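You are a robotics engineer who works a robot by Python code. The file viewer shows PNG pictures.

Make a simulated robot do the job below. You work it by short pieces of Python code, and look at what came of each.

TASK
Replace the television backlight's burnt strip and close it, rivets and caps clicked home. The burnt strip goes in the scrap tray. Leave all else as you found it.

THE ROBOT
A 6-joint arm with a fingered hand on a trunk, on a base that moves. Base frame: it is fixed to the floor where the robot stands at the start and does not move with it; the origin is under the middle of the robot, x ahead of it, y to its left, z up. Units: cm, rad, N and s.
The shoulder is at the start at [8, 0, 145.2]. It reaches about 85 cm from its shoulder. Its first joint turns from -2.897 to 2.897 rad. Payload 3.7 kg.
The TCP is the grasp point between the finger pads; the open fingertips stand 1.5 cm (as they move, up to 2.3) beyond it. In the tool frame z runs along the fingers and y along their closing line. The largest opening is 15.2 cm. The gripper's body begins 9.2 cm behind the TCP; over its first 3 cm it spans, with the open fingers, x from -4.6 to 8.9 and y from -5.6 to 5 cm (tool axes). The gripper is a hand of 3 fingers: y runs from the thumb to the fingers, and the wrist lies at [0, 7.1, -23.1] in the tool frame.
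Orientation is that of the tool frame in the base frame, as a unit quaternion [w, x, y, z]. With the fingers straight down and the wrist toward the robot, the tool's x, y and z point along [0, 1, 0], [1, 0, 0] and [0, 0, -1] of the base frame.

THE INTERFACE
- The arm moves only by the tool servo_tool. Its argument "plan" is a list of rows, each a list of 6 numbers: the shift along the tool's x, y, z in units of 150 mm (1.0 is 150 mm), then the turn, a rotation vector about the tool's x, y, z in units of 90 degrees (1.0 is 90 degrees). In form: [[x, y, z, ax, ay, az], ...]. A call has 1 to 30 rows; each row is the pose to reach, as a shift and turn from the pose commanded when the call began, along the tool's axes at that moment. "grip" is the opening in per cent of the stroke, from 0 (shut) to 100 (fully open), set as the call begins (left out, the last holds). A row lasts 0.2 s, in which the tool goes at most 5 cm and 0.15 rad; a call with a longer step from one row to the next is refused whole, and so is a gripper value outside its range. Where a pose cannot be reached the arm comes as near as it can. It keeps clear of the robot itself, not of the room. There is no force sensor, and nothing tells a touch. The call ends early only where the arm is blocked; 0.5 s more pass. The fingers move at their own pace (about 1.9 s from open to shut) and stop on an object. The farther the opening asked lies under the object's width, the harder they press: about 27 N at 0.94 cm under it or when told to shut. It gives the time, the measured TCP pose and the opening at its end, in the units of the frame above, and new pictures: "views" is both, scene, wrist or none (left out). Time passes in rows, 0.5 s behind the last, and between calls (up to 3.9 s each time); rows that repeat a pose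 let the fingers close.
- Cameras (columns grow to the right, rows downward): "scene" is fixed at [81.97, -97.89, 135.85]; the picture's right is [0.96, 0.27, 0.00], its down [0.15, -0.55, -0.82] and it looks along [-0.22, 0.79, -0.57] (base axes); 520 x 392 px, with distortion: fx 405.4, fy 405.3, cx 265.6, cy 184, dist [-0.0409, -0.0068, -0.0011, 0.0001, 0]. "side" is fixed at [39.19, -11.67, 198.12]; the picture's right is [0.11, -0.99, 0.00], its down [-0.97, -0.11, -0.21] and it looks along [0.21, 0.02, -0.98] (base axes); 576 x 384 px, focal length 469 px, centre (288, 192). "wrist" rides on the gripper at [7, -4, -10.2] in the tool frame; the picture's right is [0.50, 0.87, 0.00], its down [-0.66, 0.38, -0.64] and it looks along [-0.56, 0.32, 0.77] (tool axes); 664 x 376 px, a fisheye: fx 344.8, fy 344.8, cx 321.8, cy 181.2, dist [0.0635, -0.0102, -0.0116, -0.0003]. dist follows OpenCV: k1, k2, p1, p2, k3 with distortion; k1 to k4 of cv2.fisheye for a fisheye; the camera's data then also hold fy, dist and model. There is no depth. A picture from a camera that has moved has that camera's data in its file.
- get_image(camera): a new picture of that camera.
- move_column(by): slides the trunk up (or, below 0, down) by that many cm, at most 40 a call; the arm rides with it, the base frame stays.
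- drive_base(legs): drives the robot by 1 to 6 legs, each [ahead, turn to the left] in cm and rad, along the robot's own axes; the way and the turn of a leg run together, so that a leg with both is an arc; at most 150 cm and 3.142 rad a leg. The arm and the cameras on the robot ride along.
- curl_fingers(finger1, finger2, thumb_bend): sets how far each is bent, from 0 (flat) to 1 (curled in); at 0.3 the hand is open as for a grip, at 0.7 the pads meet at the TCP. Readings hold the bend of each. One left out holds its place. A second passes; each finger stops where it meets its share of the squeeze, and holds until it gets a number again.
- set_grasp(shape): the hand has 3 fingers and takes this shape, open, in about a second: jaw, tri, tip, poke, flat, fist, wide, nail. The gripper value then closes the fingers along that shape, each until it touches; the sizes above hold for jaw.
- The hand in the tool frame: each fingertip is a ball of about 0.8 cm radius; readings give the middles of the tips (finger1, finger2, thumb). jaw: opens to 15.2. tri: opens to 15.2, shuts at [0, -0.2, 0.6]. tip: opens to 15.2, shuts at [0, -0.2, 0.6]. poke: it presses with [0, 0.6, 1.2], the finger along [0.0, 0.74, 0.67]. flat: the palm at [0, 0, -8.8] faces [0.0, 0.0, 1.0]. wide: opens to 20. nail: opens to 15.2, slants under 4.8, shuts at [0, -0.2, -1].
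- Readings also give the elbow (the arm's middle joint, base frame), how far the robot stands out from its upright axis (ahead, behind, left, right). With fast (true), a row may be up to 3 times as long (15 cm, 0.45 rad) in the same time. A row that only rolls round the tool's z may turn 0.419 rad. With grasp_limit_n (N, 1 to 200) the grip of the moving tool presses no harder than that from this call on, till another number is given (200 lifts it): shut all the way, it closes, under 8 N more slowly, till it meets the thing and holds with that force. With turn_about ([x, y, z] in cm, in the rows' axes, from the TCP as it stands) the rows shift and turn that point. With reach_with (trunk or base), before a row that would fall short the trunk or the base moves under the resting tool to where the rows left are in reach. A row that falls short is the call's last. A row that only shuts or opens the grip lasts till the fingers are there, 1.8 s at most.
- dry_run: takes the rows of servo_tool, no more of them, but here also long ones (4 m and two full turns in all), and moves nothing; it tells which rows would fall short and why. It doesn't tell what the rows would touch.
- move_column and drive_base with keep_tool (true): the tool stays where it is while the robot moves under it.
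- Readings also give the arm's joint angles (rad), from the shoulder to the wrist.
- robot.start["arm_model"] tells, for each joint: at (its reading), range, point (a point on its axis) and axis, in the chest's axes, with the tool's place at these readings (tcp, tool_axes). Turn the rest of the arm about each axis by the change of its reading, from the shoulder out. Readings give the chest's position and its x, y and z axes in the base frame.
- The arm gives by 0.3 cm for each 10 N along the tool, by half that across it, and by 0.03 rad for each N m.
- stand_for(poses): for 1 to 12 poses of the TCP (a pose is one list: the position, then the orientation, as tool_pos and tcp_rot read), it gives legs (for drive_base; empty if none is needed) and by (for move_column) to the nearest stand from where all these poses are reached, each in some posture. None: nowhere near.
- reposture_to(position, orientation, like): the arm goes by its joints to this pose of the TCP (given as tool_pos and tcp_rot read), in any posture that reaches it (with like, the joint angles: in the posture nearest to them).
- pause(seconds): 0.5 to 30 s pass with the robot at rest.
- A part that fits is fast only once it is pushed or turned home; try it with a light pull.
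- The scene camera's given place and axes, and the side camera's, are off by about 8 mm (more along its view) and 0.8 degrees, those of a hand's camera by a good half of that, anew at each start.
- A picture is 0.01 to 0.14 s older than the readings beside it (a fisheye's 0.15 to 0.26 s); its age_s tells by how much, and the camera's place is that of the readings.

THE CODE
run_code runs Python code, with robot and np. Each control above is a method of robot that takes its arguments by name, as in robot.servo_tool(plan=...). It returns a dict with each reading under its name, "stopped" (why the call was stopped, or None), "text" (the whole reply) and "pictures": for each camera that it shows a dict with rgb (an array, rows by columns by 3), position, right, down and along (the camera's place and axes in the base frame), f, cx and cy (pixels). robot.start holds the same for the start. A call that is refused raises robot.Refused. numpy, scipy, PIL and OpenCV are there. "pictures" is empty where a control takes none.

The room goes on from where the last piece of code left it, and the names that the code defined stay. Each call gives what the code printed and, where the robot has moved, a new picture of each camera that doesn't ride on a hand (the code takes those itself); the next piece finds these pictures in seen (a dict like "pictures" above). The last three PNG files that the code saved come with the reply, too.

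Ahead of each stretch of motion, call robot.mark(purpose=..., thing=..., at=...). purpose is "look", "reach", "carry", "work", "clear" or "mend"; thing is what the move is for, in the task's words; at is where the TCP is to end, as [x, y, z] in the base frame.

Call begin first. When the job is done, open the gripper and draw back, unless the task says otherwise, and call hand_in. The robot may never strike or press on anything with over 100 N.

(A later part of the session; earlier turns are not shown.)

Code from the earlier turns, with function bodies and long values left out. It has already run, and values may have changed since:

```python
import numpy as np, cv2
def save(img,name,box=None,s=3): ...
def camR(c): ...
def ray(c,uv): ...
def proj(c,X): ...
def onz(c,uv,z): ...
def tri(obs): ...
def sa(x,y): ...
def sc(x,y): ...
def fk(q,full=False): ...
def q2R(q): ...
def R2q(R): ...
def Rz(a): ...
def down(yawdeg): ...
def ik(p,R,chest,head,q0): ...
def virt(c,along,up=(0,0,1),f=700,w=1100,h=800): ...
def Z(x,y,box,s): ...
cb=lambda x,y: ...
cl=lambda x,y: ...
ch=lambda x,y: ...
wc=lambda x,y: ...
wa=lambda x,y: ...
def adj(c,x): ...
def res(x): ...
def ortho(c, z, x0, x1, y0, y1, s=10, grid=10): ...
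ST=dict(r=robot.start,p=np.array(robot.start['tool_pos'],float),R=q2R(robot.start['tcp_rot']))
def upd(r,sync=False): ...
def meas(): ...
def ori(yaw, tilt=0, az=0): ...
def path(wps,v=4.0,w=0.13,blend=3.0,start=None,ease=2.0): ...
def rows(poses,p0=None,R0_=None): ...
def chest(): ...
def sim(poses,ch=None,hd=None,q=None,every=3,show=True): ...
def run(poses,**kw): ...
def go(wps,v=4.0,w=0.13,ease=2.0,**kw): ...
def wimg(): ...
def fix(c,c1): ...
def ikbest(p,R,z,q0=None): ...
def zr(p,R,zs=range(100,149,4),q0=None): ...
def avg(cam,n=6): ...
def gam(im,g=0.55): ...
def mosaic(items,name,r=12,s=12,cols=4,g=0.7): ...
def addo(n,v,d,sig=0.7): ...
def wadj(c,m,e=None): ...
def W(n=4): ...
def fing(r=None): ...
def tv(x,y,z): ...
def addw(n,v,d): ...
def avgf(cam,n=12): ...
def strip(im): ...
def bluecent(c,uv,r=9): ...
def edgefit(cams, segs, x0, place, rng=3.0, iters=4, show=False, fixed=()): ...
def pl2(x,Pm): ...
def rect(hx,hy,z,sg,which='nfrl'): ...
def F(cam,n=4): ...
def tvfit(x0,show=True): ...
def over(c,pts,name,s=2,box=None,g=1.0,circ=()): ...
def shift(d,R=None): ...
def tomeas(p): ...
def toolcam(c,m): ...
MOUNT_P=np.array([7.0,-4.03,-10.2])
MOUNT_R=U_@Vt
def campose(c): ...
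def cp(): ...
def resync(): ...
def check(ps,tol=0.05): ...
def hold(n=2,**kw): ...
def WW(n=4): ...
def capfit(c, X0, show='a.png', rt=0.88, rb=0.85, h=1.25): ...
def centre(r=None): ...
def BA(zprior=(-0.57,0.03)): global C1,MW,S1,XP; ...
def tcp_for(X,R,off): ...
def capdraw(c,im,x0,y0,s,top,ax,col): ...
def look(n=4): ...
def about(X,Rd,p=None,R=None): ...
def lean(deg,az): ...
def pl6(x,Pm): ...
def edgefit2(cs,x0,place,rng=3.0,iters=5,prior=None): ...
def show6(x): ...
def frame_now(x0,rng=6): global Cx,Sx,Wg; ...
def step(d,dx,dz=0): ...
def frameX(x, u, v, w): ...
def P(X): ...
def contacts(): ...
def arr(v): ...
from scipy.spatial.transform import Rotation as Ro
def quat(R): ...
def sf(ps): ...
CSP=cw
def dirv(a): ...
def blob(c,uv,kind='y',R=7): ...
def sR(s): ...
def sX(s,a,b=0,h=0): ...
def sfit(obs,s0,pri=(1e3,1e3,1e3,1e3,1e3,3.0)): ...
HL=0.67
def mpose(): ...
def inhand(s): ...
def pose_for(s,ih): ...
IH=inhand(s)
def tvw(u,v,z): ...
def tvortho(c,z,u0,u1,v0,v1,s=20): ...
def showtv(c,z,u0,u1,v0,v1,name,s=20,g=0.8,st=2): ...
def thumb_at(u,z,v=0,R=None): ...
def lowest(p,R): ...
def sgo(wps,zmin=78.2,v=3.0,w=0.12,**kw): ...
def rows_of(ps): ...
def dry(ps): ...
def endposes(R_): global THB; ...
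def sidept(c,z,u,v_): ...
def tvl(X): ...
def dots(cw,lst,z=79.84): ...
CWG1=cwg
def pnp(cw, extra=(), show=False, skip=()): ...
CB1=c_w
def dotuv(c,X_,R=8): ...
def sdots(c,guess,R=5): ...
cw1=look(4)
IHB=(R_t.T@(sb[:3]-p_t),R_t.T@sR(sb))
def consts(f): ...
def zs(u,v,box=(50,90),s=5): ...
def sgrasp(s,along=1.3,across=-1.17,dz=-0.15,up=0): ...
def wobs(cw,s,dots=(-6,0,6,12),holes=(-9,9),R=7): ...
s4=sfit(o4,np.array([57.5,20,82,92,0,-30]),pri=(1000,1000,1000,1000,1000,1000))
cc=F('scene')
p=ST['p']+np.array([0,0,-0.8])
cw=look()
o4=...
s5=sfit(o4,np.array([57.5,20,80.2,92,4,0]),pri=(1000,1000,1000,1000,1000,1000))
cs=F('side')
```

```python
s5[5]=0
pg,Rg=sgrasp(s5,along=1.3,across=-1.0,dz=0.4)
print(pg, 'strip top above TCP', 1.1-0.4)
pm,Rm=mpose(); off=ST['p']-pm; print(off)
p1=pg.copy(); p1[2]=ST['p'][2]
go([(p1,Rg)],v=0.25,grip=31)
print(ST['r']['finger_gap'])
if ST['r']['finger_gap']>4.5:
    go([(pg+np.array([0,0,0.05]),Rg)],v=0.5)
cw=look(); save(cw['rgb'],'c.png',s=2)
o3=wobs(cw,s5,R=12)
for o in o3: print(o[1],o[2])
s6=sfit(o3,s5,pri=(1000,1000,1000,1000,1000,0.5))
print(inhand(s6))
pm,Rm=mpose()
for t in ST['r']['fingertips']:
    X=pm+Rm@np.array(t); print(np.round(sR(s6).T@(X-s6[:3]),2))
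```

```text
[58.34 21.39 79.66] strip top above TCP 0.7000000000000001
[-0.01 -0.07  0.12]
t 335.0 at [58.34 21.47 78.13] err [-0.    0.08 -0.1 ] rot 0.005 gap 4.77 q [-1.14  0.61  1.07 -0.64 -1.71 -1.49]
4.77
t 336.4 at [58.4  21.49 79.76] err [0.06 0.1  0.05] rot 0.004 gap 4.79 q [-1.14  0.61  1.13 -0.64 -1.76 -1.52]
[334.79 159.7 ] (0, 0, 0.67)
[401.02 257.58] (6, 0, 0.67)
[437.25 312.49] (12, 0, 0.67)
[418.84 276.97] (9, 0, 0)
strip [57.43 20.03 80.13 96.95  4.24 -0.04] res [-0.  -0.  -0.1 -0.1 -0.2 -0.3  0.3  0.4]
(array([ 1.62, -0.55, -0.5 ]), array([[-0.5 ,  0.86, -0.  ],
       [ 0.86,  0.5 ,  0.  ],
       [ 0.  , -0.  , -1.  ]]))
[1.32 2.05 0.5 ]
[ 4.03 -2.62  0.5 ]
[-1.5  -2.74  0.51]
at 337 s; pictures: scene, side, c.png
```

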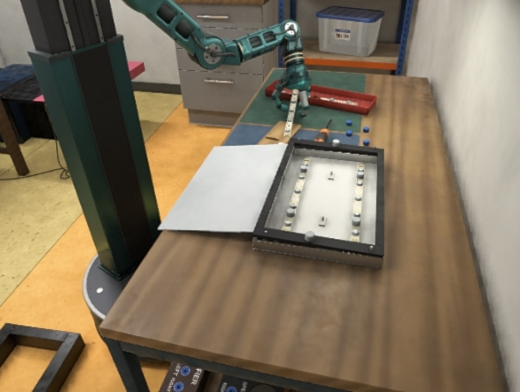

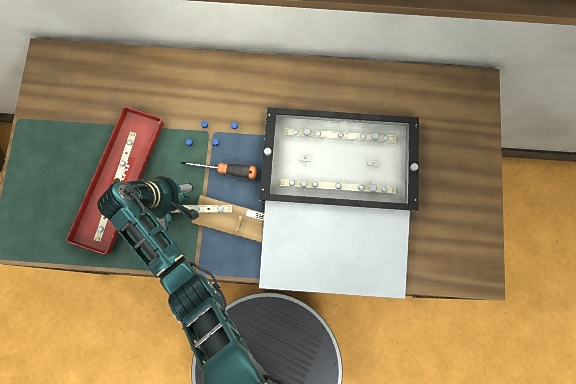

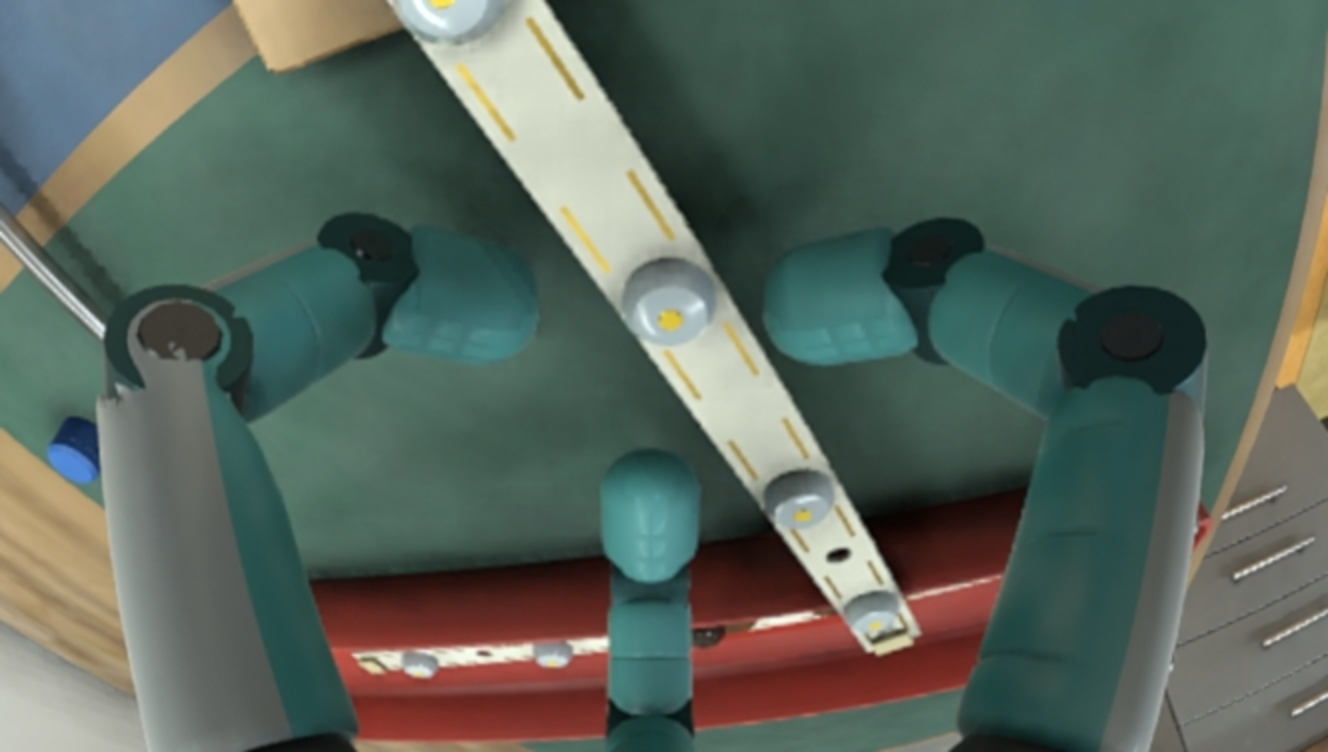

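```python
robot.mark(purpose='reach',thing='spare strip',at=[58.3,21.4,79.5])
go([(ST['p']+np.array([0,0,-0.25]),Rg)],v=0.5)
cw=look(); save(cw['rgb'],'c.png',s=2)
o3=wobs(cw,s6,R=12)
s6=sfit(o3,s6,pri=(1000,1000,1000,1000,1000,0.5))
print(inhand(s6))
```

```text
t 337.8 at [58.37 21.49 79.31] err [ 0.03  0.1  -0.15] rot 0.004 gap 4.79 q [-1.14  0.61  1.11 -0.64 -1.75 -1.51]
strip [57.35 19.9  80.34 96.82  4.06 -0.09] res [-0.  -0.  -0.1 -0.1 -0.3 -0.2  0.3  0.4]
(array([ 1.72, -0.58, -1.13]), array([[-0.5 ,  0.86, -0.  ],
       [ 0.86,  0.5 ,  0.01],
       [ 0.01, -0.  , -1.  ]]))
at 338 s; pictures: scene, side, c.png
```

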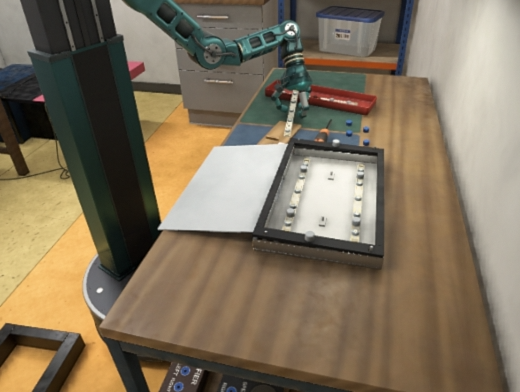

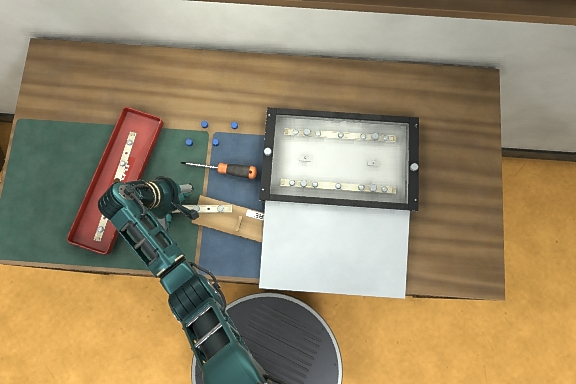

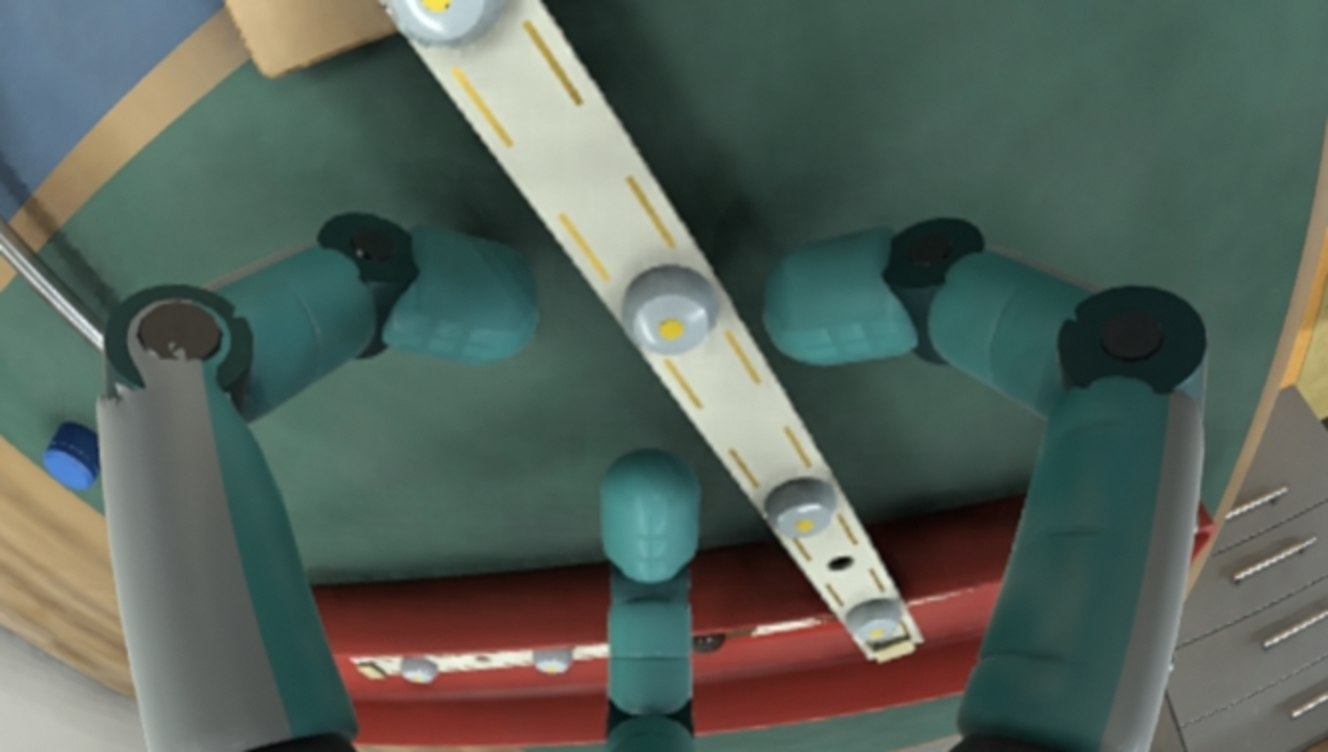

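```python
c5=o4[0][0]
s5f=sfit(o4,np.array([57.5,20,80.2,92,4,0]),pri=(1000,1000,1000,1000,1000,1000))
from scipy import ndimage as ndi
def dashes(c,s,show=False):
    im=c['rgb'].astype(float); y=(im[...,0]+im[...,1])/2-im[...,2]
    Rs=sR(s); n=Rs[:,2]
    m=y>45
    lab,N=ndi.label(m); out=[]
    for i in range(1,N+1):
        mk=ndi.binary_dilation(lab==i,iterations=1)
        if mk.sum()>400 or mk.sum()<12: continue
        vv,uu=np.nonzero(mk); w=np.clip(y[vv,uu]-25,0,None)
        uv=np.array([(uu*w).sum(),(vv*w).sum()])/w.sum()
        d=np.ravel(ray(c,uv)); o=np.array(c['position']); t=((s[:3]-o)@n)/(d@n)
        L=Rs.T@(o+t*d-s[:3])
        if abs(L[1])<1 and abs(L[0])<15: out.append((uv,L,mk.sum()))
    return out
for uv,L,n in dashes(c5,s5f): print(np.round(uv,1),np.round(L,2),n)
```

```text
strip [57.51 19.93 80.26 97.02  4.32 -2.15] res [-0.  -0.  -0.   0.  -0.  -0.2 -0.1 -0.3  0.2  0.5]
[125.6   7.4] [-7.2 -0.6  0. ] 102
[163.1  34.5] [-6.03 -0.34 -0.  ] 263
[198.7  86.7] [-4.42 -0.6  -0.  ] 365
[298.2 136.8] [-1.63  0.59  0.  ] 226
[264.7 156.4] [-1.66 -0.6   0.  ] 294
[314.3 197.4] [ 0.5  -0.34  0.  ] 133
[357.1 205.8] [ 1.62  0.59 -0.  ] 146
[326.  219.9] [ 1.58 -0.61  0.  ] 154
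[392.3 247.5] [ 4.31  0.59 -0.  ] 83
[368.2 262.8] [ 4.58 -0.61  0.  ] 38
[399.7 287.2] [ 7.05 -0.35  0.  ] 64
[445.1 334. ] [13.62 -0.35  0.  ] 34
at 338 s; pictures: none, as the robot has not moved
```

```python
DASH=[(k*6+d,b) for k in range(-2,3) for d in (-1.6,1.6) for b in (-0.6,0.6) if abs(k*6+d)<12]
def dobs(c,s,amax=5):
    im=c['rgb'].astype(float); y=(im[...,0]+im[...,1])/2-im[...,2]
    H,W=y.shape; out=[]
    for a,b in DASH:
        if abs(a)>amax: continue
        q=np.array([np.ravel(proj(c,sX(s,a+da,b+db,0))) for da,db in ((-1.05,-.24),(1.05,-.24),(1.05,.24),(-1.05,.24))])
        if q.min()<1 or q[:,0].max()>W-2 or q[:,1].max()>H-2: continue
        # resample in strip coords
        A,B=np.meshgrid(np.linspace(-1.05,1.05,64),np.linspace(-.24,.24,17))
        X=s[:3]+(np.stack([a+A.ravel(),b+B.ravel(),0*A.ravel()],1))@sR(s).T
        uv=np.array(proj(c,X)).reshape(-1,2)
        val=ndi.map_coordinates(y,[uv[:,1],uv[:,0]],order=1)
        g=ndi.map_coordinates(im.mean(2),[uv[:,1],uv[:,0]],order=1)
        if np.median(g)<120: continue
        base=np.median(val); pk=np.percentile(val,97)
        if pk-base<20: continue
        w=np.clip(np.minimum(val,base+.7*(pk-base))-(base+.3*(pk-base)),0,None)
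        a1=(A.ravel()*w).sum()/w.sum(); b1=(B.ravel()*w).sum()/w.sum()
        sd=np.sqrt(((A.ravel()-a1)**2*w).sum()/w.sum())
        if not 0.34<sd<0.5: continue
        out.append((c,np.ravel(proj(c,sX(s,a+a1,b+b1,0))),(a,b,0)))
    return out
def sfull(c,s,pri=(1000,1000,1000,1000,1000,1000),R=10,extra=()):
    s=np.array(s,float)
    for it in range(2):
        o=wobs(c,s,R=R)+dobs(c,s)+list(extra)
        s=sfit(o,s,pri=pri)
    print(len(o),[x[2][:2] for x in o])
    return s
_=sfull(c5,s5f)
s6=sfull(cw,s6); print(inhand(s6))
```

```text
strip [57.53 19.94 80.23 97.08  4.45 -1.35] res [-0.   0.4 -0.5 -0.2 -0.4 -0.3 -0.3 -0.2  0.1  0.5  0.1 -0.4 -0.6 -0.6  0.8  0.3  0.3  0.4  1.1  1.6 -1.  -1.3 -0.1 -0.4  0.4  0.4]
strip [57.52 19.93 80.25 97.04  4.38 -1.96] res [-0.   0.2 -0.2 -0.  -0.2 -0.2 -0.2 -0.2  0.1  0.5  0.1 -0.1 -0.6 -0.7  0.9  0.7  0.5  0.5 -0.9 -1.2  0.  -0.1  0.5  0.5]
12 [(-6, 0), (0, 0), (6, 0), (12, 0), (9, 0), (-4.4, -0.6), (-4.4, 0.6), (-1.6, -0.6), (-1.6, 0.6), (1.6, 0.6), (4.4, -0.6), (4.4, 0.6)]
strip [57.41 19.99 80.23 97.06  4.5  -1.35] res [-0.5 -0.2 -0.3 -0.5 -0.  -0.1  0.1  0.4 -0.4 -0.7  0.9  0.8  0.3  0.8 -0.  -0.  -0.8 -1.1  0.4  0.2  0.2  0.3]
strip [57.41 19.99 80.24 97.04  4.47 -1.57] res [-0.4 -0.2 -0.2 -0.4 -0.  -0.1  0.1  0.4 -0.4 -0.7  0.9  0.9  0.4  0.8 -0.2 -0.3 -0.7 -1.1  0.4  0.3  0.2  0.4]
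11 [(0, 0), (6, 0), (12, 0), (9, 0), (-4.4, -0.6), (-1.6, -0.6), (-1.6, 0.6), (1.6, -0.6), (1.6, 0.6), (4.4, -0.6), (4.4, 0.6)]
(array([ 1.64, -0.55, -1.02]), array([[-0.5 ,  0.86,  0.02],
       [ 0.87,  0.5 ,  0.01],
       [ 0.  ,  0.02, -1.  ]]))
at 338 s; pictures: none, as the robot has not moved
```

```python
go([(ST['p']+np.array([0,0,0.24]),Rg)],v=0.5)
cw=WW(); 
hold(8,grip=0,grasp_limit_n=5)
cw=look(); save(cw['rgb'],'c.png',s=2)
print(ST['r']['fingertips'],ST['r']['finger_gap'])
```

```text
t 339.1 at [58.26 21.52 79.46] err [-0.08  0.13 -0.24] rot 0.004 gap 4.79 q [-1.14  0.61  1.13 -0.64 -1.76 -1.52]
t 341.7 at [58.25 21.53 79.48] err [-0.09  0.14 -0.22] rot 0.004 gap 2.01 q [-1.14  0.61  1.13 -0.64 -1.76 -1.52]
[[2.23, 1.22, -1.02], [-0.74, 0.36, -1.03], [0.0, -1.86, -1.21]] 2.06
at 342 s; pictures: scene, side, c.png
```

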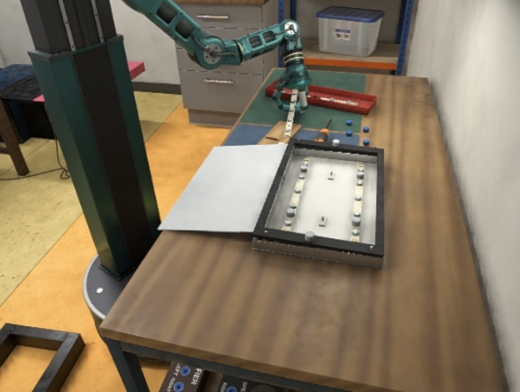

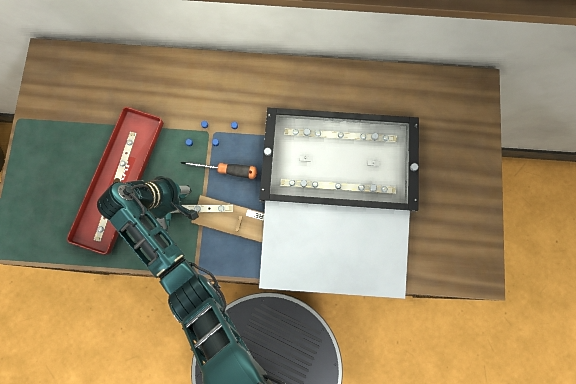

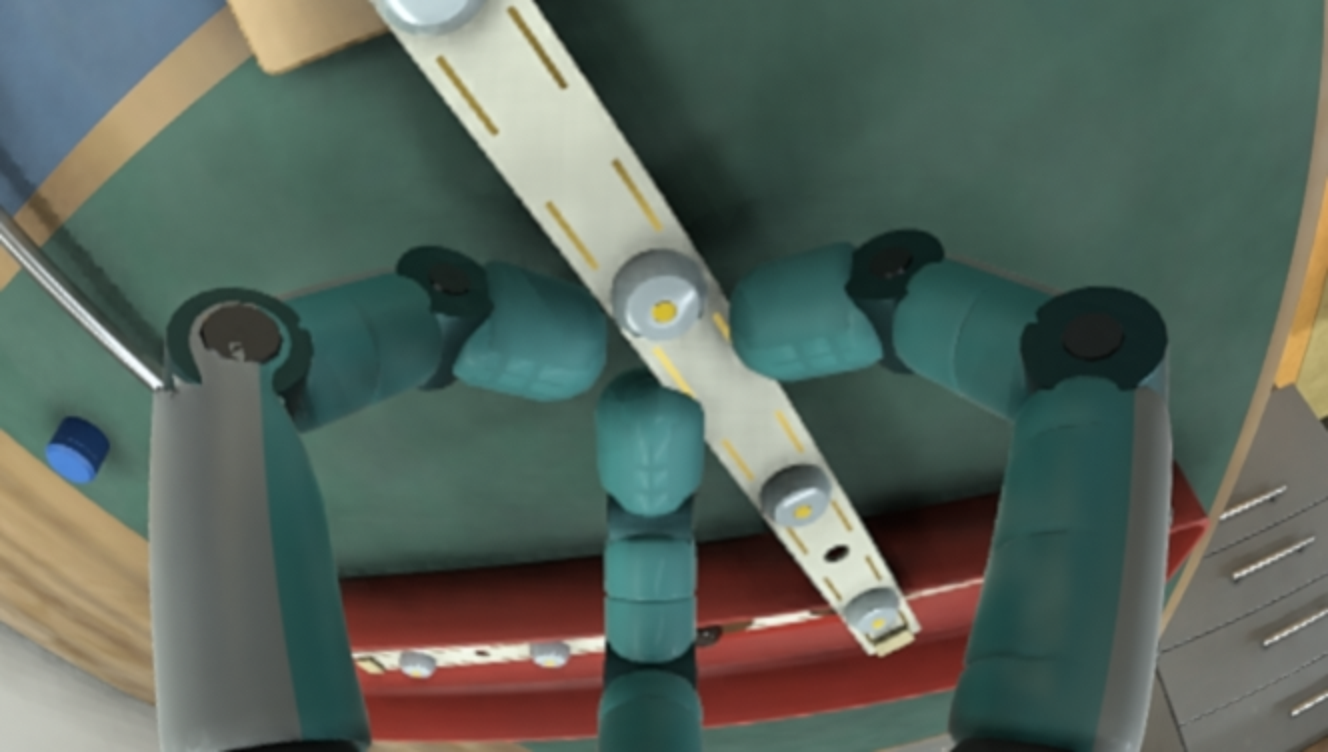

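```python
s7=sfull(cw,s6,R=9); ih=inhand(s7); print(ih)
pm,Rm=mpose()
for t in ST['r']['fingertips']:
    X=pm+Rm@np.array(t); print(np.round(sR(s7).T@(X-s7[:3]),2))
save(gam(cw['rgb'],0.7),'c.png',box=(240,100,440,260),s=6)
print(ST['r']['bend'])
```

```text
strip [57.43 19.77 80.27 97.6   4.72 -9.74] res [-0.2 -0.4 -0.4 -0.5  0.  -0.3  0.1  0.3 -0.1 -0.4  0.7  0.7 -0.4  0.1  0.  -0.1  0.2  0.1  0.1  0.6]
strip [57.43 19.77 80.27 97.6   4.72 -9.72] res [-0.2 -0.4 -0.4 -0.5  0.  -0.3  0.1  0.3 -0.1 -0.4  0.8  0.7 -0.5  0.   0.  -0.1  0.2  0.1  0.1  0.6]
10 [(0, 0), (6, 0), (12, 0), (9, 0), (-4.4, -0.6), (-1.6, -0.6), (-1.6, 0.6), (1.6, -0.6), (4.4, -0.6), (4.4, 0.6)]
(array([ 1.71, -0.98, -0.76]), array([[-0.49,  0.86,  0.15],
       [ 0.87,  0.49,  0.08],
       [-0.  ,  0.17, -0.99]]))
[1.66 1.48 0.51]
[ 2.38 -1.49  0.02]
[ 0.08 -1.97  0.13]
[0.67, 0.75, 0.56]
at 342 s; pictures: c.png
```

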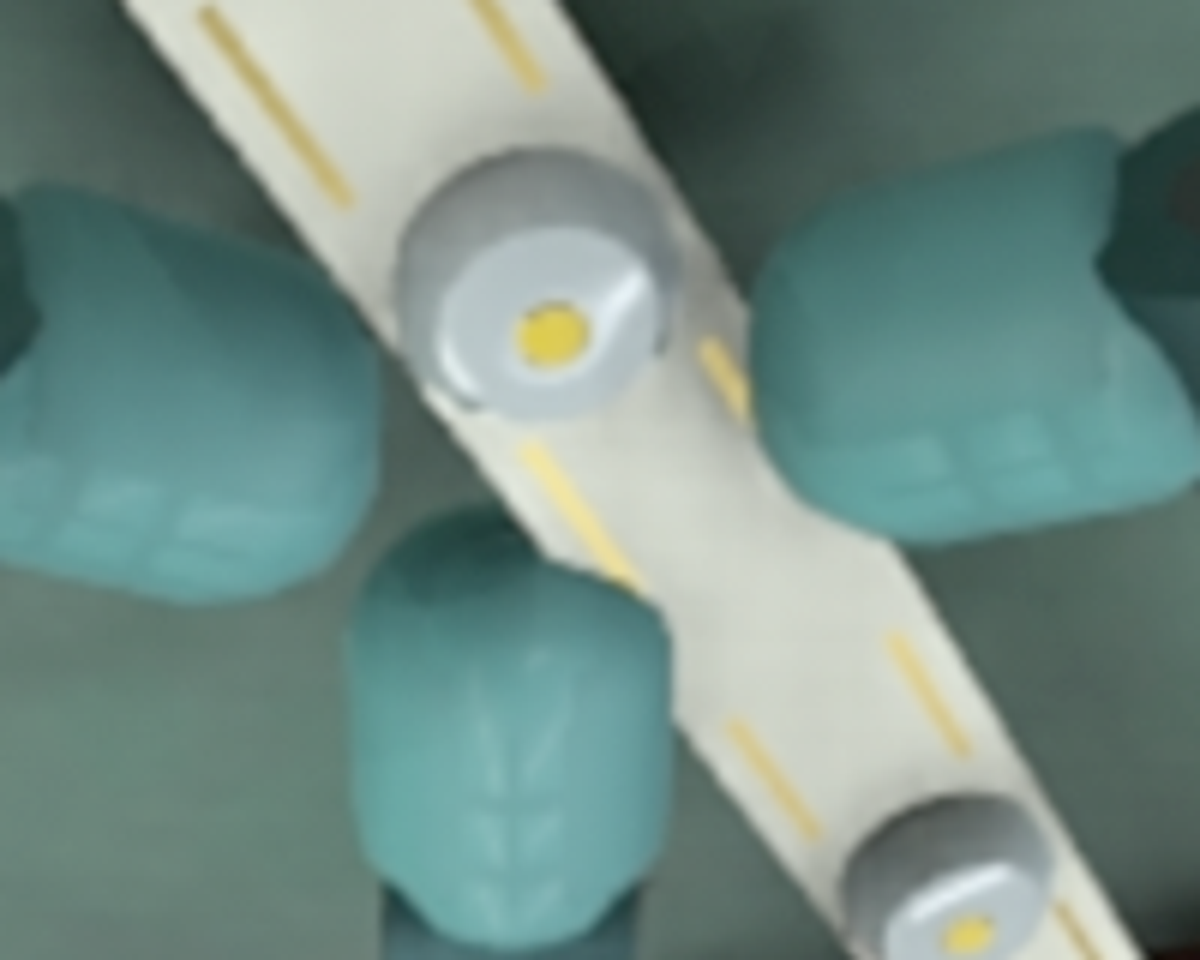

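```python
robot.mark(purpose='carry',thing='spare strip',at=[76.2,-19.8,78.6])
go([(ST['p']+np.array([0,0,2.2]),Rg)],v=0.55)
cw=look(); save(cw['rgb'],'c.png',s=2)
print(ST['r']['fingertips'],ST['r']['finger_gap'])
def from_ih(ih):
    pm,Rm=mpose(); Rs=Rm@ih[1]; return np.r_[pm+Rm@ih[0],Ro.from_matrix(Rs).as_euler('ZYX',degrees=True)*np.array([1,-1,1])]
sp=from_ih(ih); print(sp, np.abs(sR(sp)-mpose()[1]@ih[1]).max())
s8=sfull(cw,sp,R=9); ih=inhand(s8); print(ih)
```

```text
t 344.0 at [58.35 21.41 81.7 ] err [ 0.01  0.02 -0.2 ] rot 0.004 gap 1.53 q [-1.14  0.61  1.2  -0.65 -1.82 -1.57]
[[1.9, 1.12, -0.86], [-0.38, 0.15, -1.17], [-0.07, -1.51, -1.24]] 1.41
[57.65 19.63 82.44 97.6   4.72 -9.72] 1.1102230246251565e-16
strip [ 57.58  19.57  82.27  96.75   4.69 -27.84] res [ 0.1 -1.6 -0.7 -0.2 -0.3 -0.   0.8 -0.3 -0.6 -0.7  0.4  0.7  0.4  1.5 -0.4 -0.4  0.1  0.2  0.2  0.7]
strip [ 57.55  19.47  82.37  96.51   4.33 -29.89] res [ 0.  -0.4 -0.3 -0.3 -0.3 -0.3  0.5 -0.2  0.  -0.1  0.   0.2 -0.4 -0.3  0.3  0.7  0.1  0.6]
9 [(0, 0), (6, 0), (12, 0), (9, 0), (-1.6, -0.6), (-1.6, 0.6), (1.6, -0.6), (4.4, -0.6), (4.4, 0.6)]
(array([ 1.88, -1.05, -0.7 ]), array([[-0.51,  0.75,  0.43],
       [ 0.86,  0.44,  0.25],
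       [ 0.  ,  0.5 , -0.87]]))
at 345 s; pictures: scene, side, c.png
```

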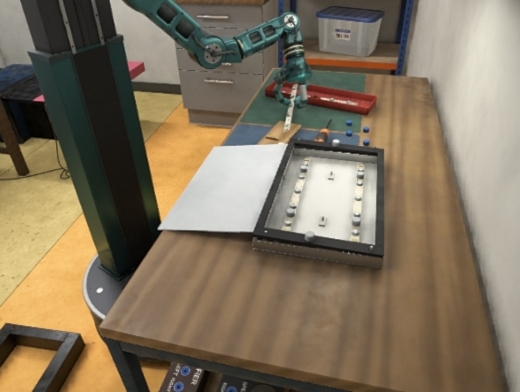

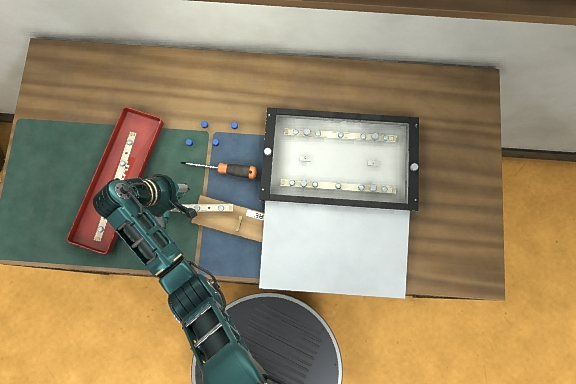

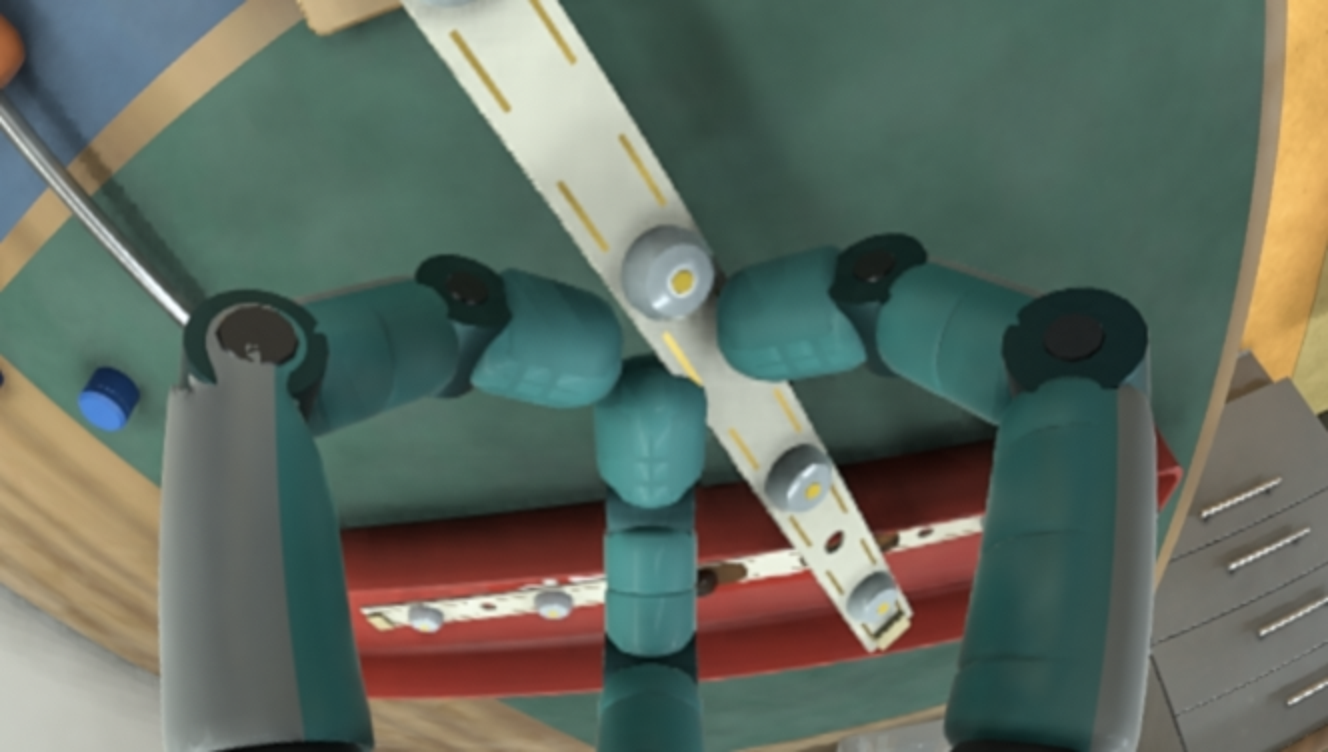

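```python
robot.mark(purpose='mend',thing='spare strip',at=[58.3,21.4,79.6])
go([(ST['p']+np.array([0,0,-2.15]),Rg)],v=0.8)
cw=WW(); save(cw['rgb'],'b.png',s=2)
hold(3,grip=31)
cw=look(); save(cw['rgb'],'c.png',s=2)
save(CWG1['rgb'],'a.png',s=2)
print(ST['r']['fingertips'],ST['r']['finger_gap'])
```

```text
t 345.9 at [58.36 21.35 80.  ] err [ 0.02 -0.04  0.25] rot 0.005 gap 1.22 q [-1.14  0.61  1.13 -0.64 -1.77 -1.53]
t 348.4 at [58.27 21.34 79.62] err [-0.07 -0.05 -0.13] rot 0.004 gap 4.93 q [-1.14  0.6   1.13 -0.64 -1.76 -1.52]
[[2.84, 1.63, -0.99], [-2.79, 1.61, -0.85], [0.01, -3.18, -1.02]] 4.87
at 349 s; pictures: scene, side, b.png, c.png, a.png
```

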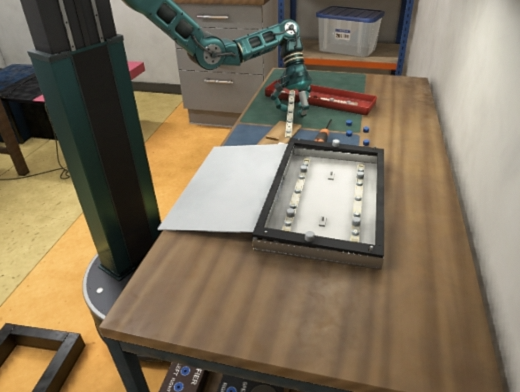

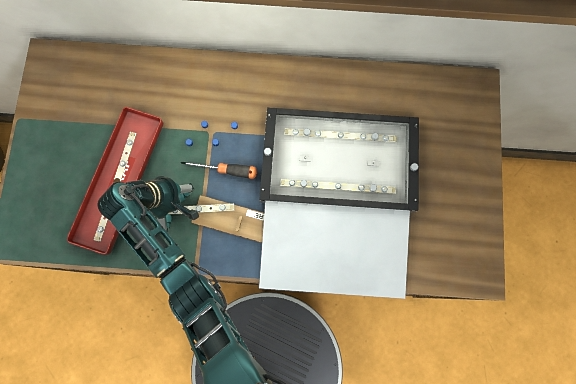

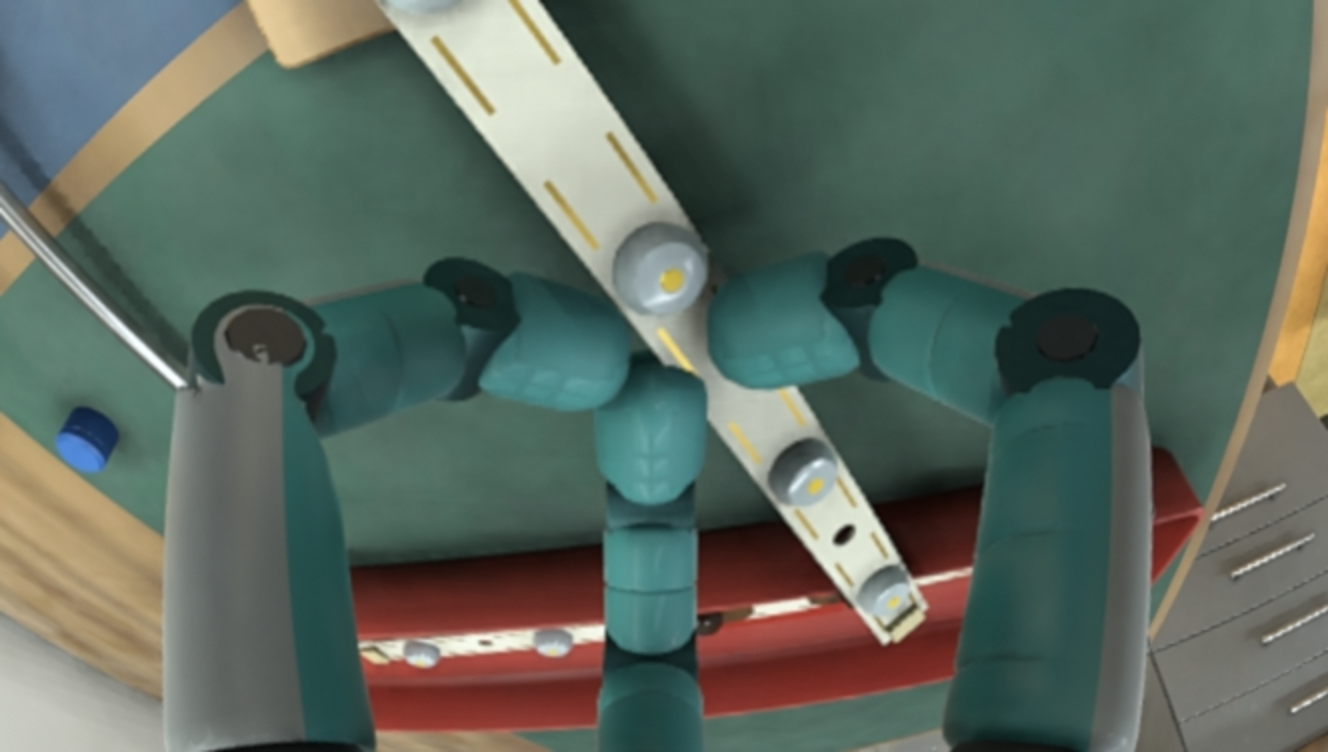

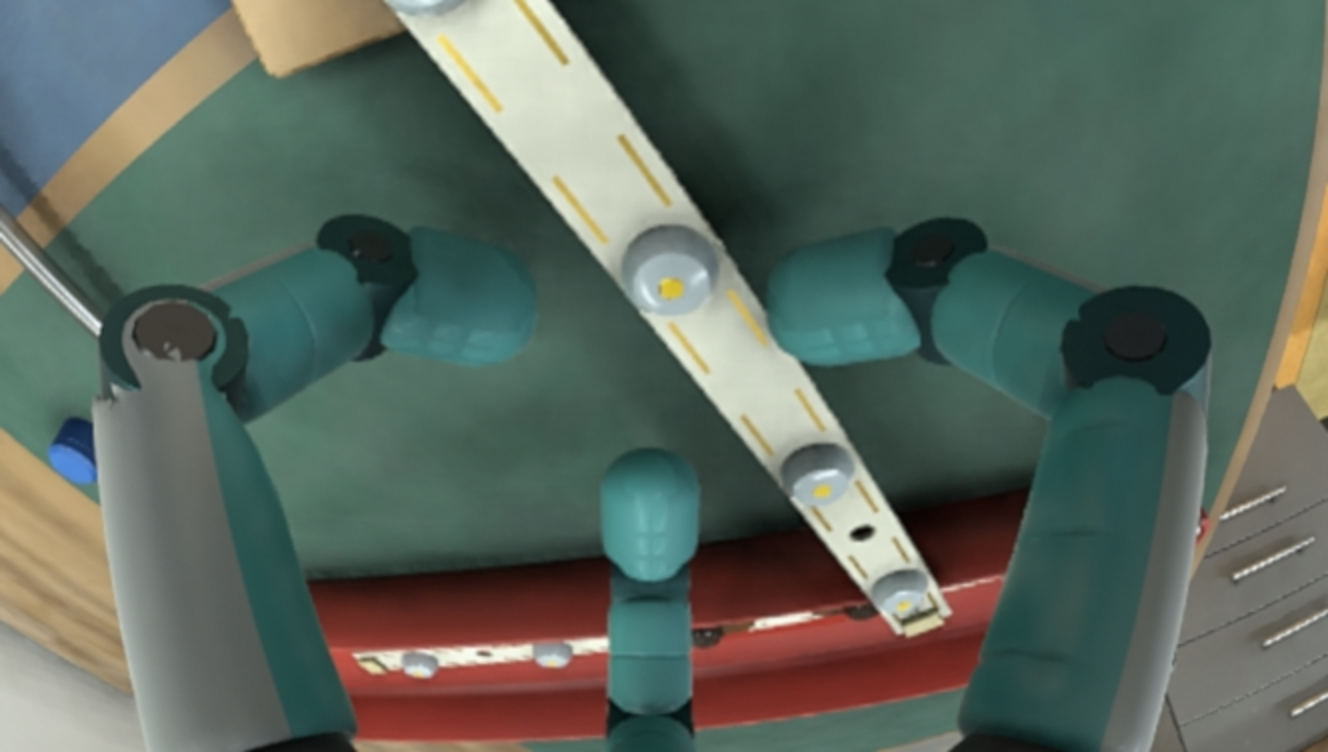

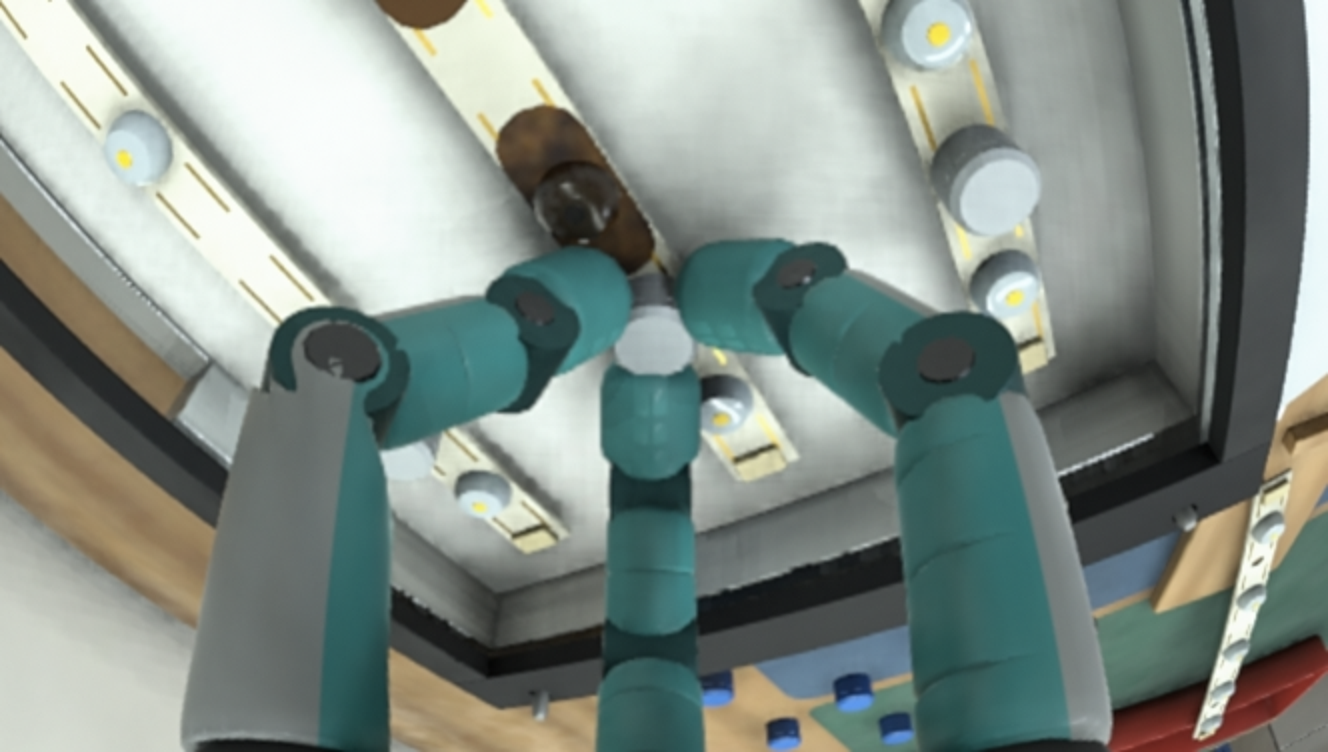

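```python
s9=sfull(cw,np.array([57.0,19.3,80.2,99,4.4,0]),R=12)
def toolray(c,uv):
    Rc=np.array([c['right'],c['down'],c['along']]).T
    d=Rc.T@np.ravel(ray(c,uv))
    return MOUNT_P, MOUNT_R@d
print(MOUNT_P,MOUNT_R)
e1=np.array([.866,.5,0]); n1=np.array([.5,-.866,0])
e3=np.array([0,-1,0]); n3=np.array([1,0,0])
def hub(c,uv,e,n,off):
    o,d=toolray(c,np.array(uv)/2); t=(off-o@n)/(d@n); X=o+t*d; return np.round([X@e,X[2]],2)
for off in (0.7,0.9,1.1):
    print(off,'jaw f1',hub(CWG1,(797,271),e1,n1,off),hub(CWG1,(947,358),e1,n1,off),'th',hub(CWG1,(534,308),e3,n3,off),hub(CWG1,(342,349),e3,n3,off))
    print(off,'nail f1',hub(cw,(932,251),e1,n1,off),hub(cw,(1135,336),e1,n1,off),'th',hub(cw,(370,246),e3,n3,off),hub(cw,(175,331),e3,n3,off))
```

```text
strip [ 57.16  19.28  80.25 100.03   4.15  -1.6 ] res [ 0.   0.  -0.4 -0.  -0.1 -0.5 -0.   0.4 -0.1  0.1  0.3  0.3 -0.3 -0.1 -0.6 -1.3  0.5  0.3  0.7  0.8]
strip [57.15 19.22 80.34 99.97  3.78 -2.3 ] res [-0.   0.1 -0.2  0.2 -0.1 -0.7 -0.   0.4  0.1  0.4  0.4  0.2 -0.8 -0.9 -0.6 -1.3  0.5  0.7  0.7  0.8]
10 [(0, 0), (6, 0), (12, 0), (9, 0), (-1.6, -0.6), (-1.6, 0.6), (1.6, -0.6), (1.6, 0.6), (4.4, -0.6), (4.4, 0.6)]
[  7.    -4.03 -10.2 ] [[ 0.5  -0.66 -0.56]
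 [ 0.87  0.38  0.32]
 [ 0.   -0.64  0.77]]
0.7 jaw f1 [ 3.25 -0.98] [ 4.71 -4.03] th [ 2.39 -1.41] [ 4.73 -3.87]
0.7 nail f1 [ 5.25 -1.92] [ 6.82 -4.91] th [ 5.08 -1.66] [ 6.61 -4.69]
0.9 jaw f1 [ 3.27 -1.27] [ 4.69 -4.23] th [ 2.44 -1.69] [ 4.7  -4.07]
0.9 nail f1 [ 5.21 -2.19] [ 6.73 -5.07] th [ 5.05 -1.93] [ 6.53 -4.87]
1.1 jaw f1 [ 3.3  -1.56] [ 4.67 -4.43] th [ 2.49 -1.97] [ 4.68 -4.27]
1.1 nail f1 [ 5.17 -2.45] [ 6.65 -5.24] th [ 5.01 -2.2 ] [ 6.45 -5.04]
at 349 s; pictures: none, as the robot has not moved
```

```python
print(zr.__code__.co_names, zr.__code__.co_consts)
for yaw,acr in ((2,-0.6),(122,1.0),(62,-0.6),(182,0.6)):
    p=tvw(acr,0,79.9); print(yaw,p); print(zr(p,down(yaw)))
for yaw in (10,70,130,190):
    print(yaw, zr(np.array([57.2,19.3,80.6]),down(yaw)))
```

```text
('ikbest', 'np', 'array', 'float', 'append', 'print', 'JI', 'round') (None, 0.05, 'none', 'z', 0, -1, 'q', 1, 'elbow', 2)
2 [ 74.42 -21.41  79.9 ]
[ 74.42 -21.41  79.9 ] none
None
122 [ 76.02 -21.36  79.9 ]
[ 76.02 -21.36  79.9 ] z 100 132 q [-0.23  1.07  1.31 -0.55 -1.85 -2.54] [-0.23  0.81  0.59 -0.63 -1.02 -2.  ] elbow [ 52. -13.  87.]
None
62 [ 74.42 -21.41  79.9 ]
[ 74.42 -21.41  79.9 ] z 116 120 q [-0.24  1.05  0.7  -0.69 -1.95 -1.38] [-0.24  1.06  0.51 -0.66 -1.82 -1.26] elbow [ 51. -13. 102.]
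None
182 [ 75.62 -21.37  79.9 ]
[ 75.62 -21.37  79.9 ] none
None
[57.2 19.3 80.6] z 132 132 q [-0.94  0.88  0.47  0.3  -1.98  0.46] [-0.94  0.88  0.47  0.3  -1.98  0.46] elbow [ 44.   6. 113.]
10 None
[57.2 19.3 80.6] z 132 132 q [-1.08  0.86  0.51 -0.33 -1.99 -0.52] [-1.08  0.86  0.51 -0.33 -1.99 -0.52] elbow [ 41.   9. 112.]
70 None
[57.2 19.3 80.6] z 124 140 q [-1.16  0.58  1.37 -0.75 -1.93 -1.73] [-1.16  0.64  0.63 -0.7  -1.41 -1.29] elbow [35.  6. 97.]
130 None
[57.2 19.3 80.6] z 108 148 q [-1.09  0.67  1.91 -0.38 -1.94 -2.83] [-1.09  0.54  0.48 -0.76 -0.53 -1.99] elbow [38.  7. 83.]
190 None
at 349 s; pictures: none, as the robot has not moved
```

```python
cams=[k for k,v in globals().items() if isinstance(v,dict) and 'rgb' in v]
print(cams)
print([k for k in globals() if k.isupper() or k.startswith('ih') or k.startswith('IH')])
save(gam(cw['rgb'],0.6),'a.png',box=(150,90,510,310),s=4)
print(robot.start.keys())
```

```text
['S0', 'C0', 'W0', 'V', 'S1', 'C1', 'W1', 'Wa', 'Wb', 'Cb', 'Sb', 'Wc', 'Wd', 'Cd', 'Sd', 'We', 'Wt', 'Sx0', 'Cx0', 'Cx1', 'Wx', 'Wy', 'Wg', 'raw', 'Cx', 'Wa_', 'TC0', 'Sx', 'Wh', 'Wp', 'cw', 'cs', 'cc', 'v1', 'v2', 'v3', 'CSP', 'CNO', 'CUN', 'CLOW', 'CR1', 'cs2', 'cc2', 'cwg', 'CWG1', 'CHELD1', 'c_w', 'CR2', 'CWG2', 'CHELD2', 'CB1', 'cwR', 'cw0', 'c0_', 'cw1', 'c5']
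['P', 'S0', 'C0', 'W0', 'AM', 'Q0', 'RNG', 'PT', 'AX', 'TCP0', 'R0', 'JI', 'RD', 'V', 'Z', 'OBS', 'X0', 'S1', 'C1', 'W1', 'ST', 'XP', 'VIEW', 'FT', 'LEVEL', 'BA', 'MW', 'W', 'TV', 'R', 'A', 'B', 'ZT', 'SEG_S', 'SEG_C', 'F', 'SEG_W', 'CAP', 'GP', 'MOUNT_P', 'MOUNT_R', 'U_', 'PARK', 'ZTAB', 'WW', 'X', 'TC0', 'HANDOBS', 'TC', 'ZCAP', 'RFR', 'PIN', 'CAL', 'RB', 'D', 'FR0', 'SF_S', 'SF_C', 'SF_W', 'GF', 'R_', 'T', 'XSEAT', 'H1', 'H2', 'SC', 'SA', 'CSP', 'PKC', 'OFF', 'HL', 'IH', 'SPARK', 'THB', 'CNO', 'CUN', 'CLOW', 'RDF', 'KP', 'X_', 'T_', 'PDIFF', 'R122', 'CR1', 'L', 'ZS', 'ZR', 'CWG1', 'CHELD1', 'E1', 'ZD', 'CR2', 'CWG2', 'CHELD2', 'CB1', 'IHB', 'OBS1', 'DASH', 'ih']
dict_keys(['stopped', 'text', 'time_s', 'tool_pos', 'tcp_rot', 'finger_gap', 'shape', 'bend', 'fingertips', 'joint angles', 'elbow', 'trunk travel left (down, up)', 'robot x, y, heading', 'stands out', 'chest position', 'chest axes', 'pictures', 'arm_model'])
at 349 s; pictures: a.png
```

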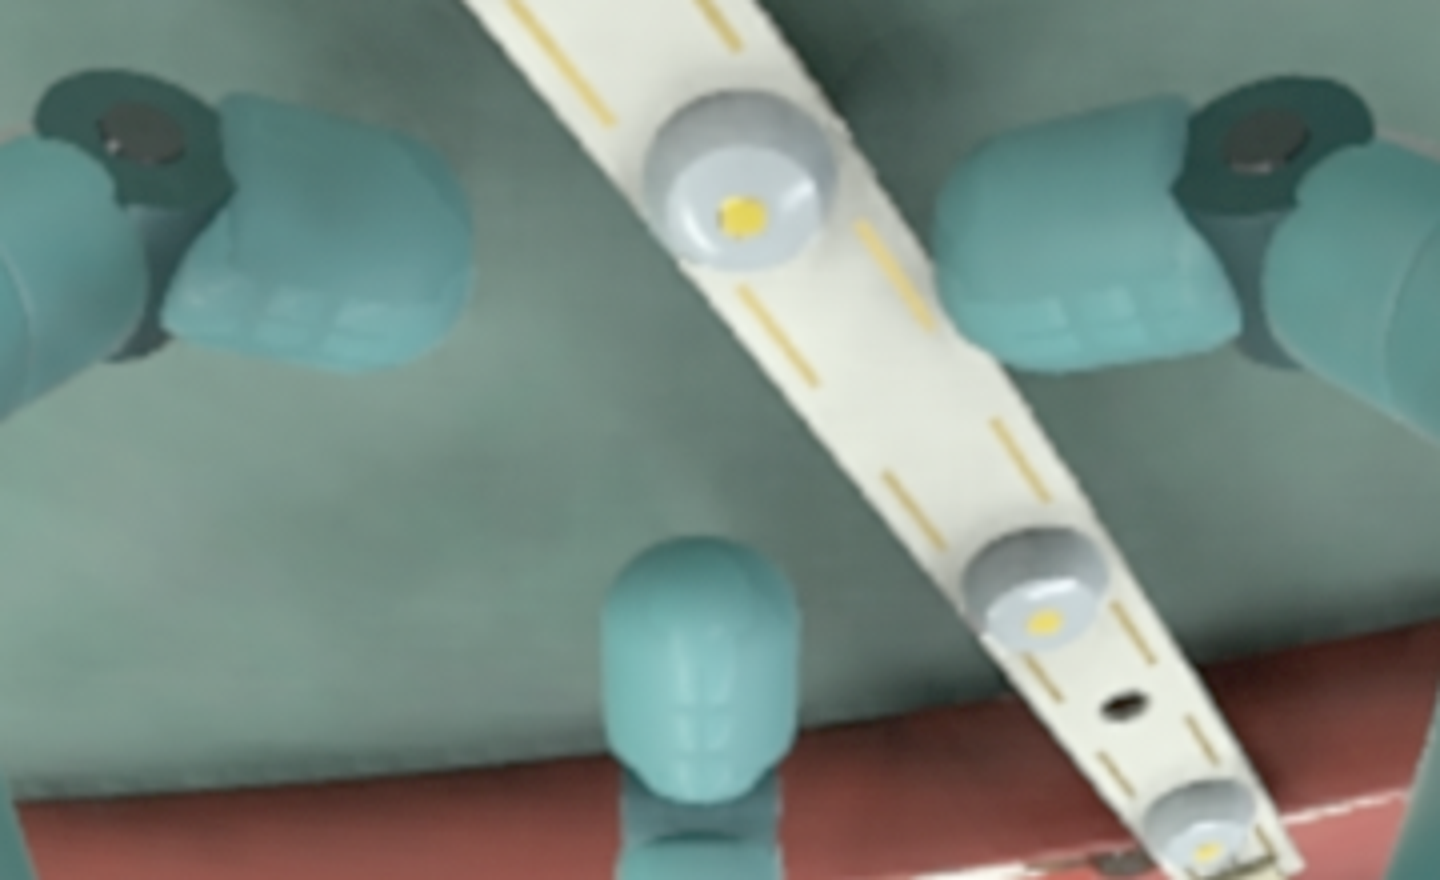

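```python
print('IH',IH); print('IHB',IHB)
save(CSP['rgb'],'a.png',s=2); save(CB1['rgb'],'b.png',s=2); save(cw1['rgb'],'c.png',s=2)
for nm in ('CSP','CB1','cw1','cw0','cwR'): print(nm,np.round(globals()[nm]['position'],1))
```

```text
IH (array([ 0.72, -0.51, -0.42]), array([[-0.64,  0.76, -0.09],
       [ 0.76,  0.64,  0.04],
       [ 0.09, -0.04, -1.  ]]))
IHB (array([ 1.71, -0.53, -0.62]), array([[-0.5 ,  0.86, -0.01],
       [ 0.86,  0.5 ,  0.01],
       [ 0.01, -0.01, -1.  ]]))
CSP [ 48.3 -10.3  93.3]
CB1 [ 71.7 -28.   91.8]
cw1 [ 72.4 -27.6  90.7]
cw0 [ 72.3 -27.4  88.8]
cwR [ 70.9 -19.9  95.3]
at 349 s; pictures: a.png, b.png, c.png
```

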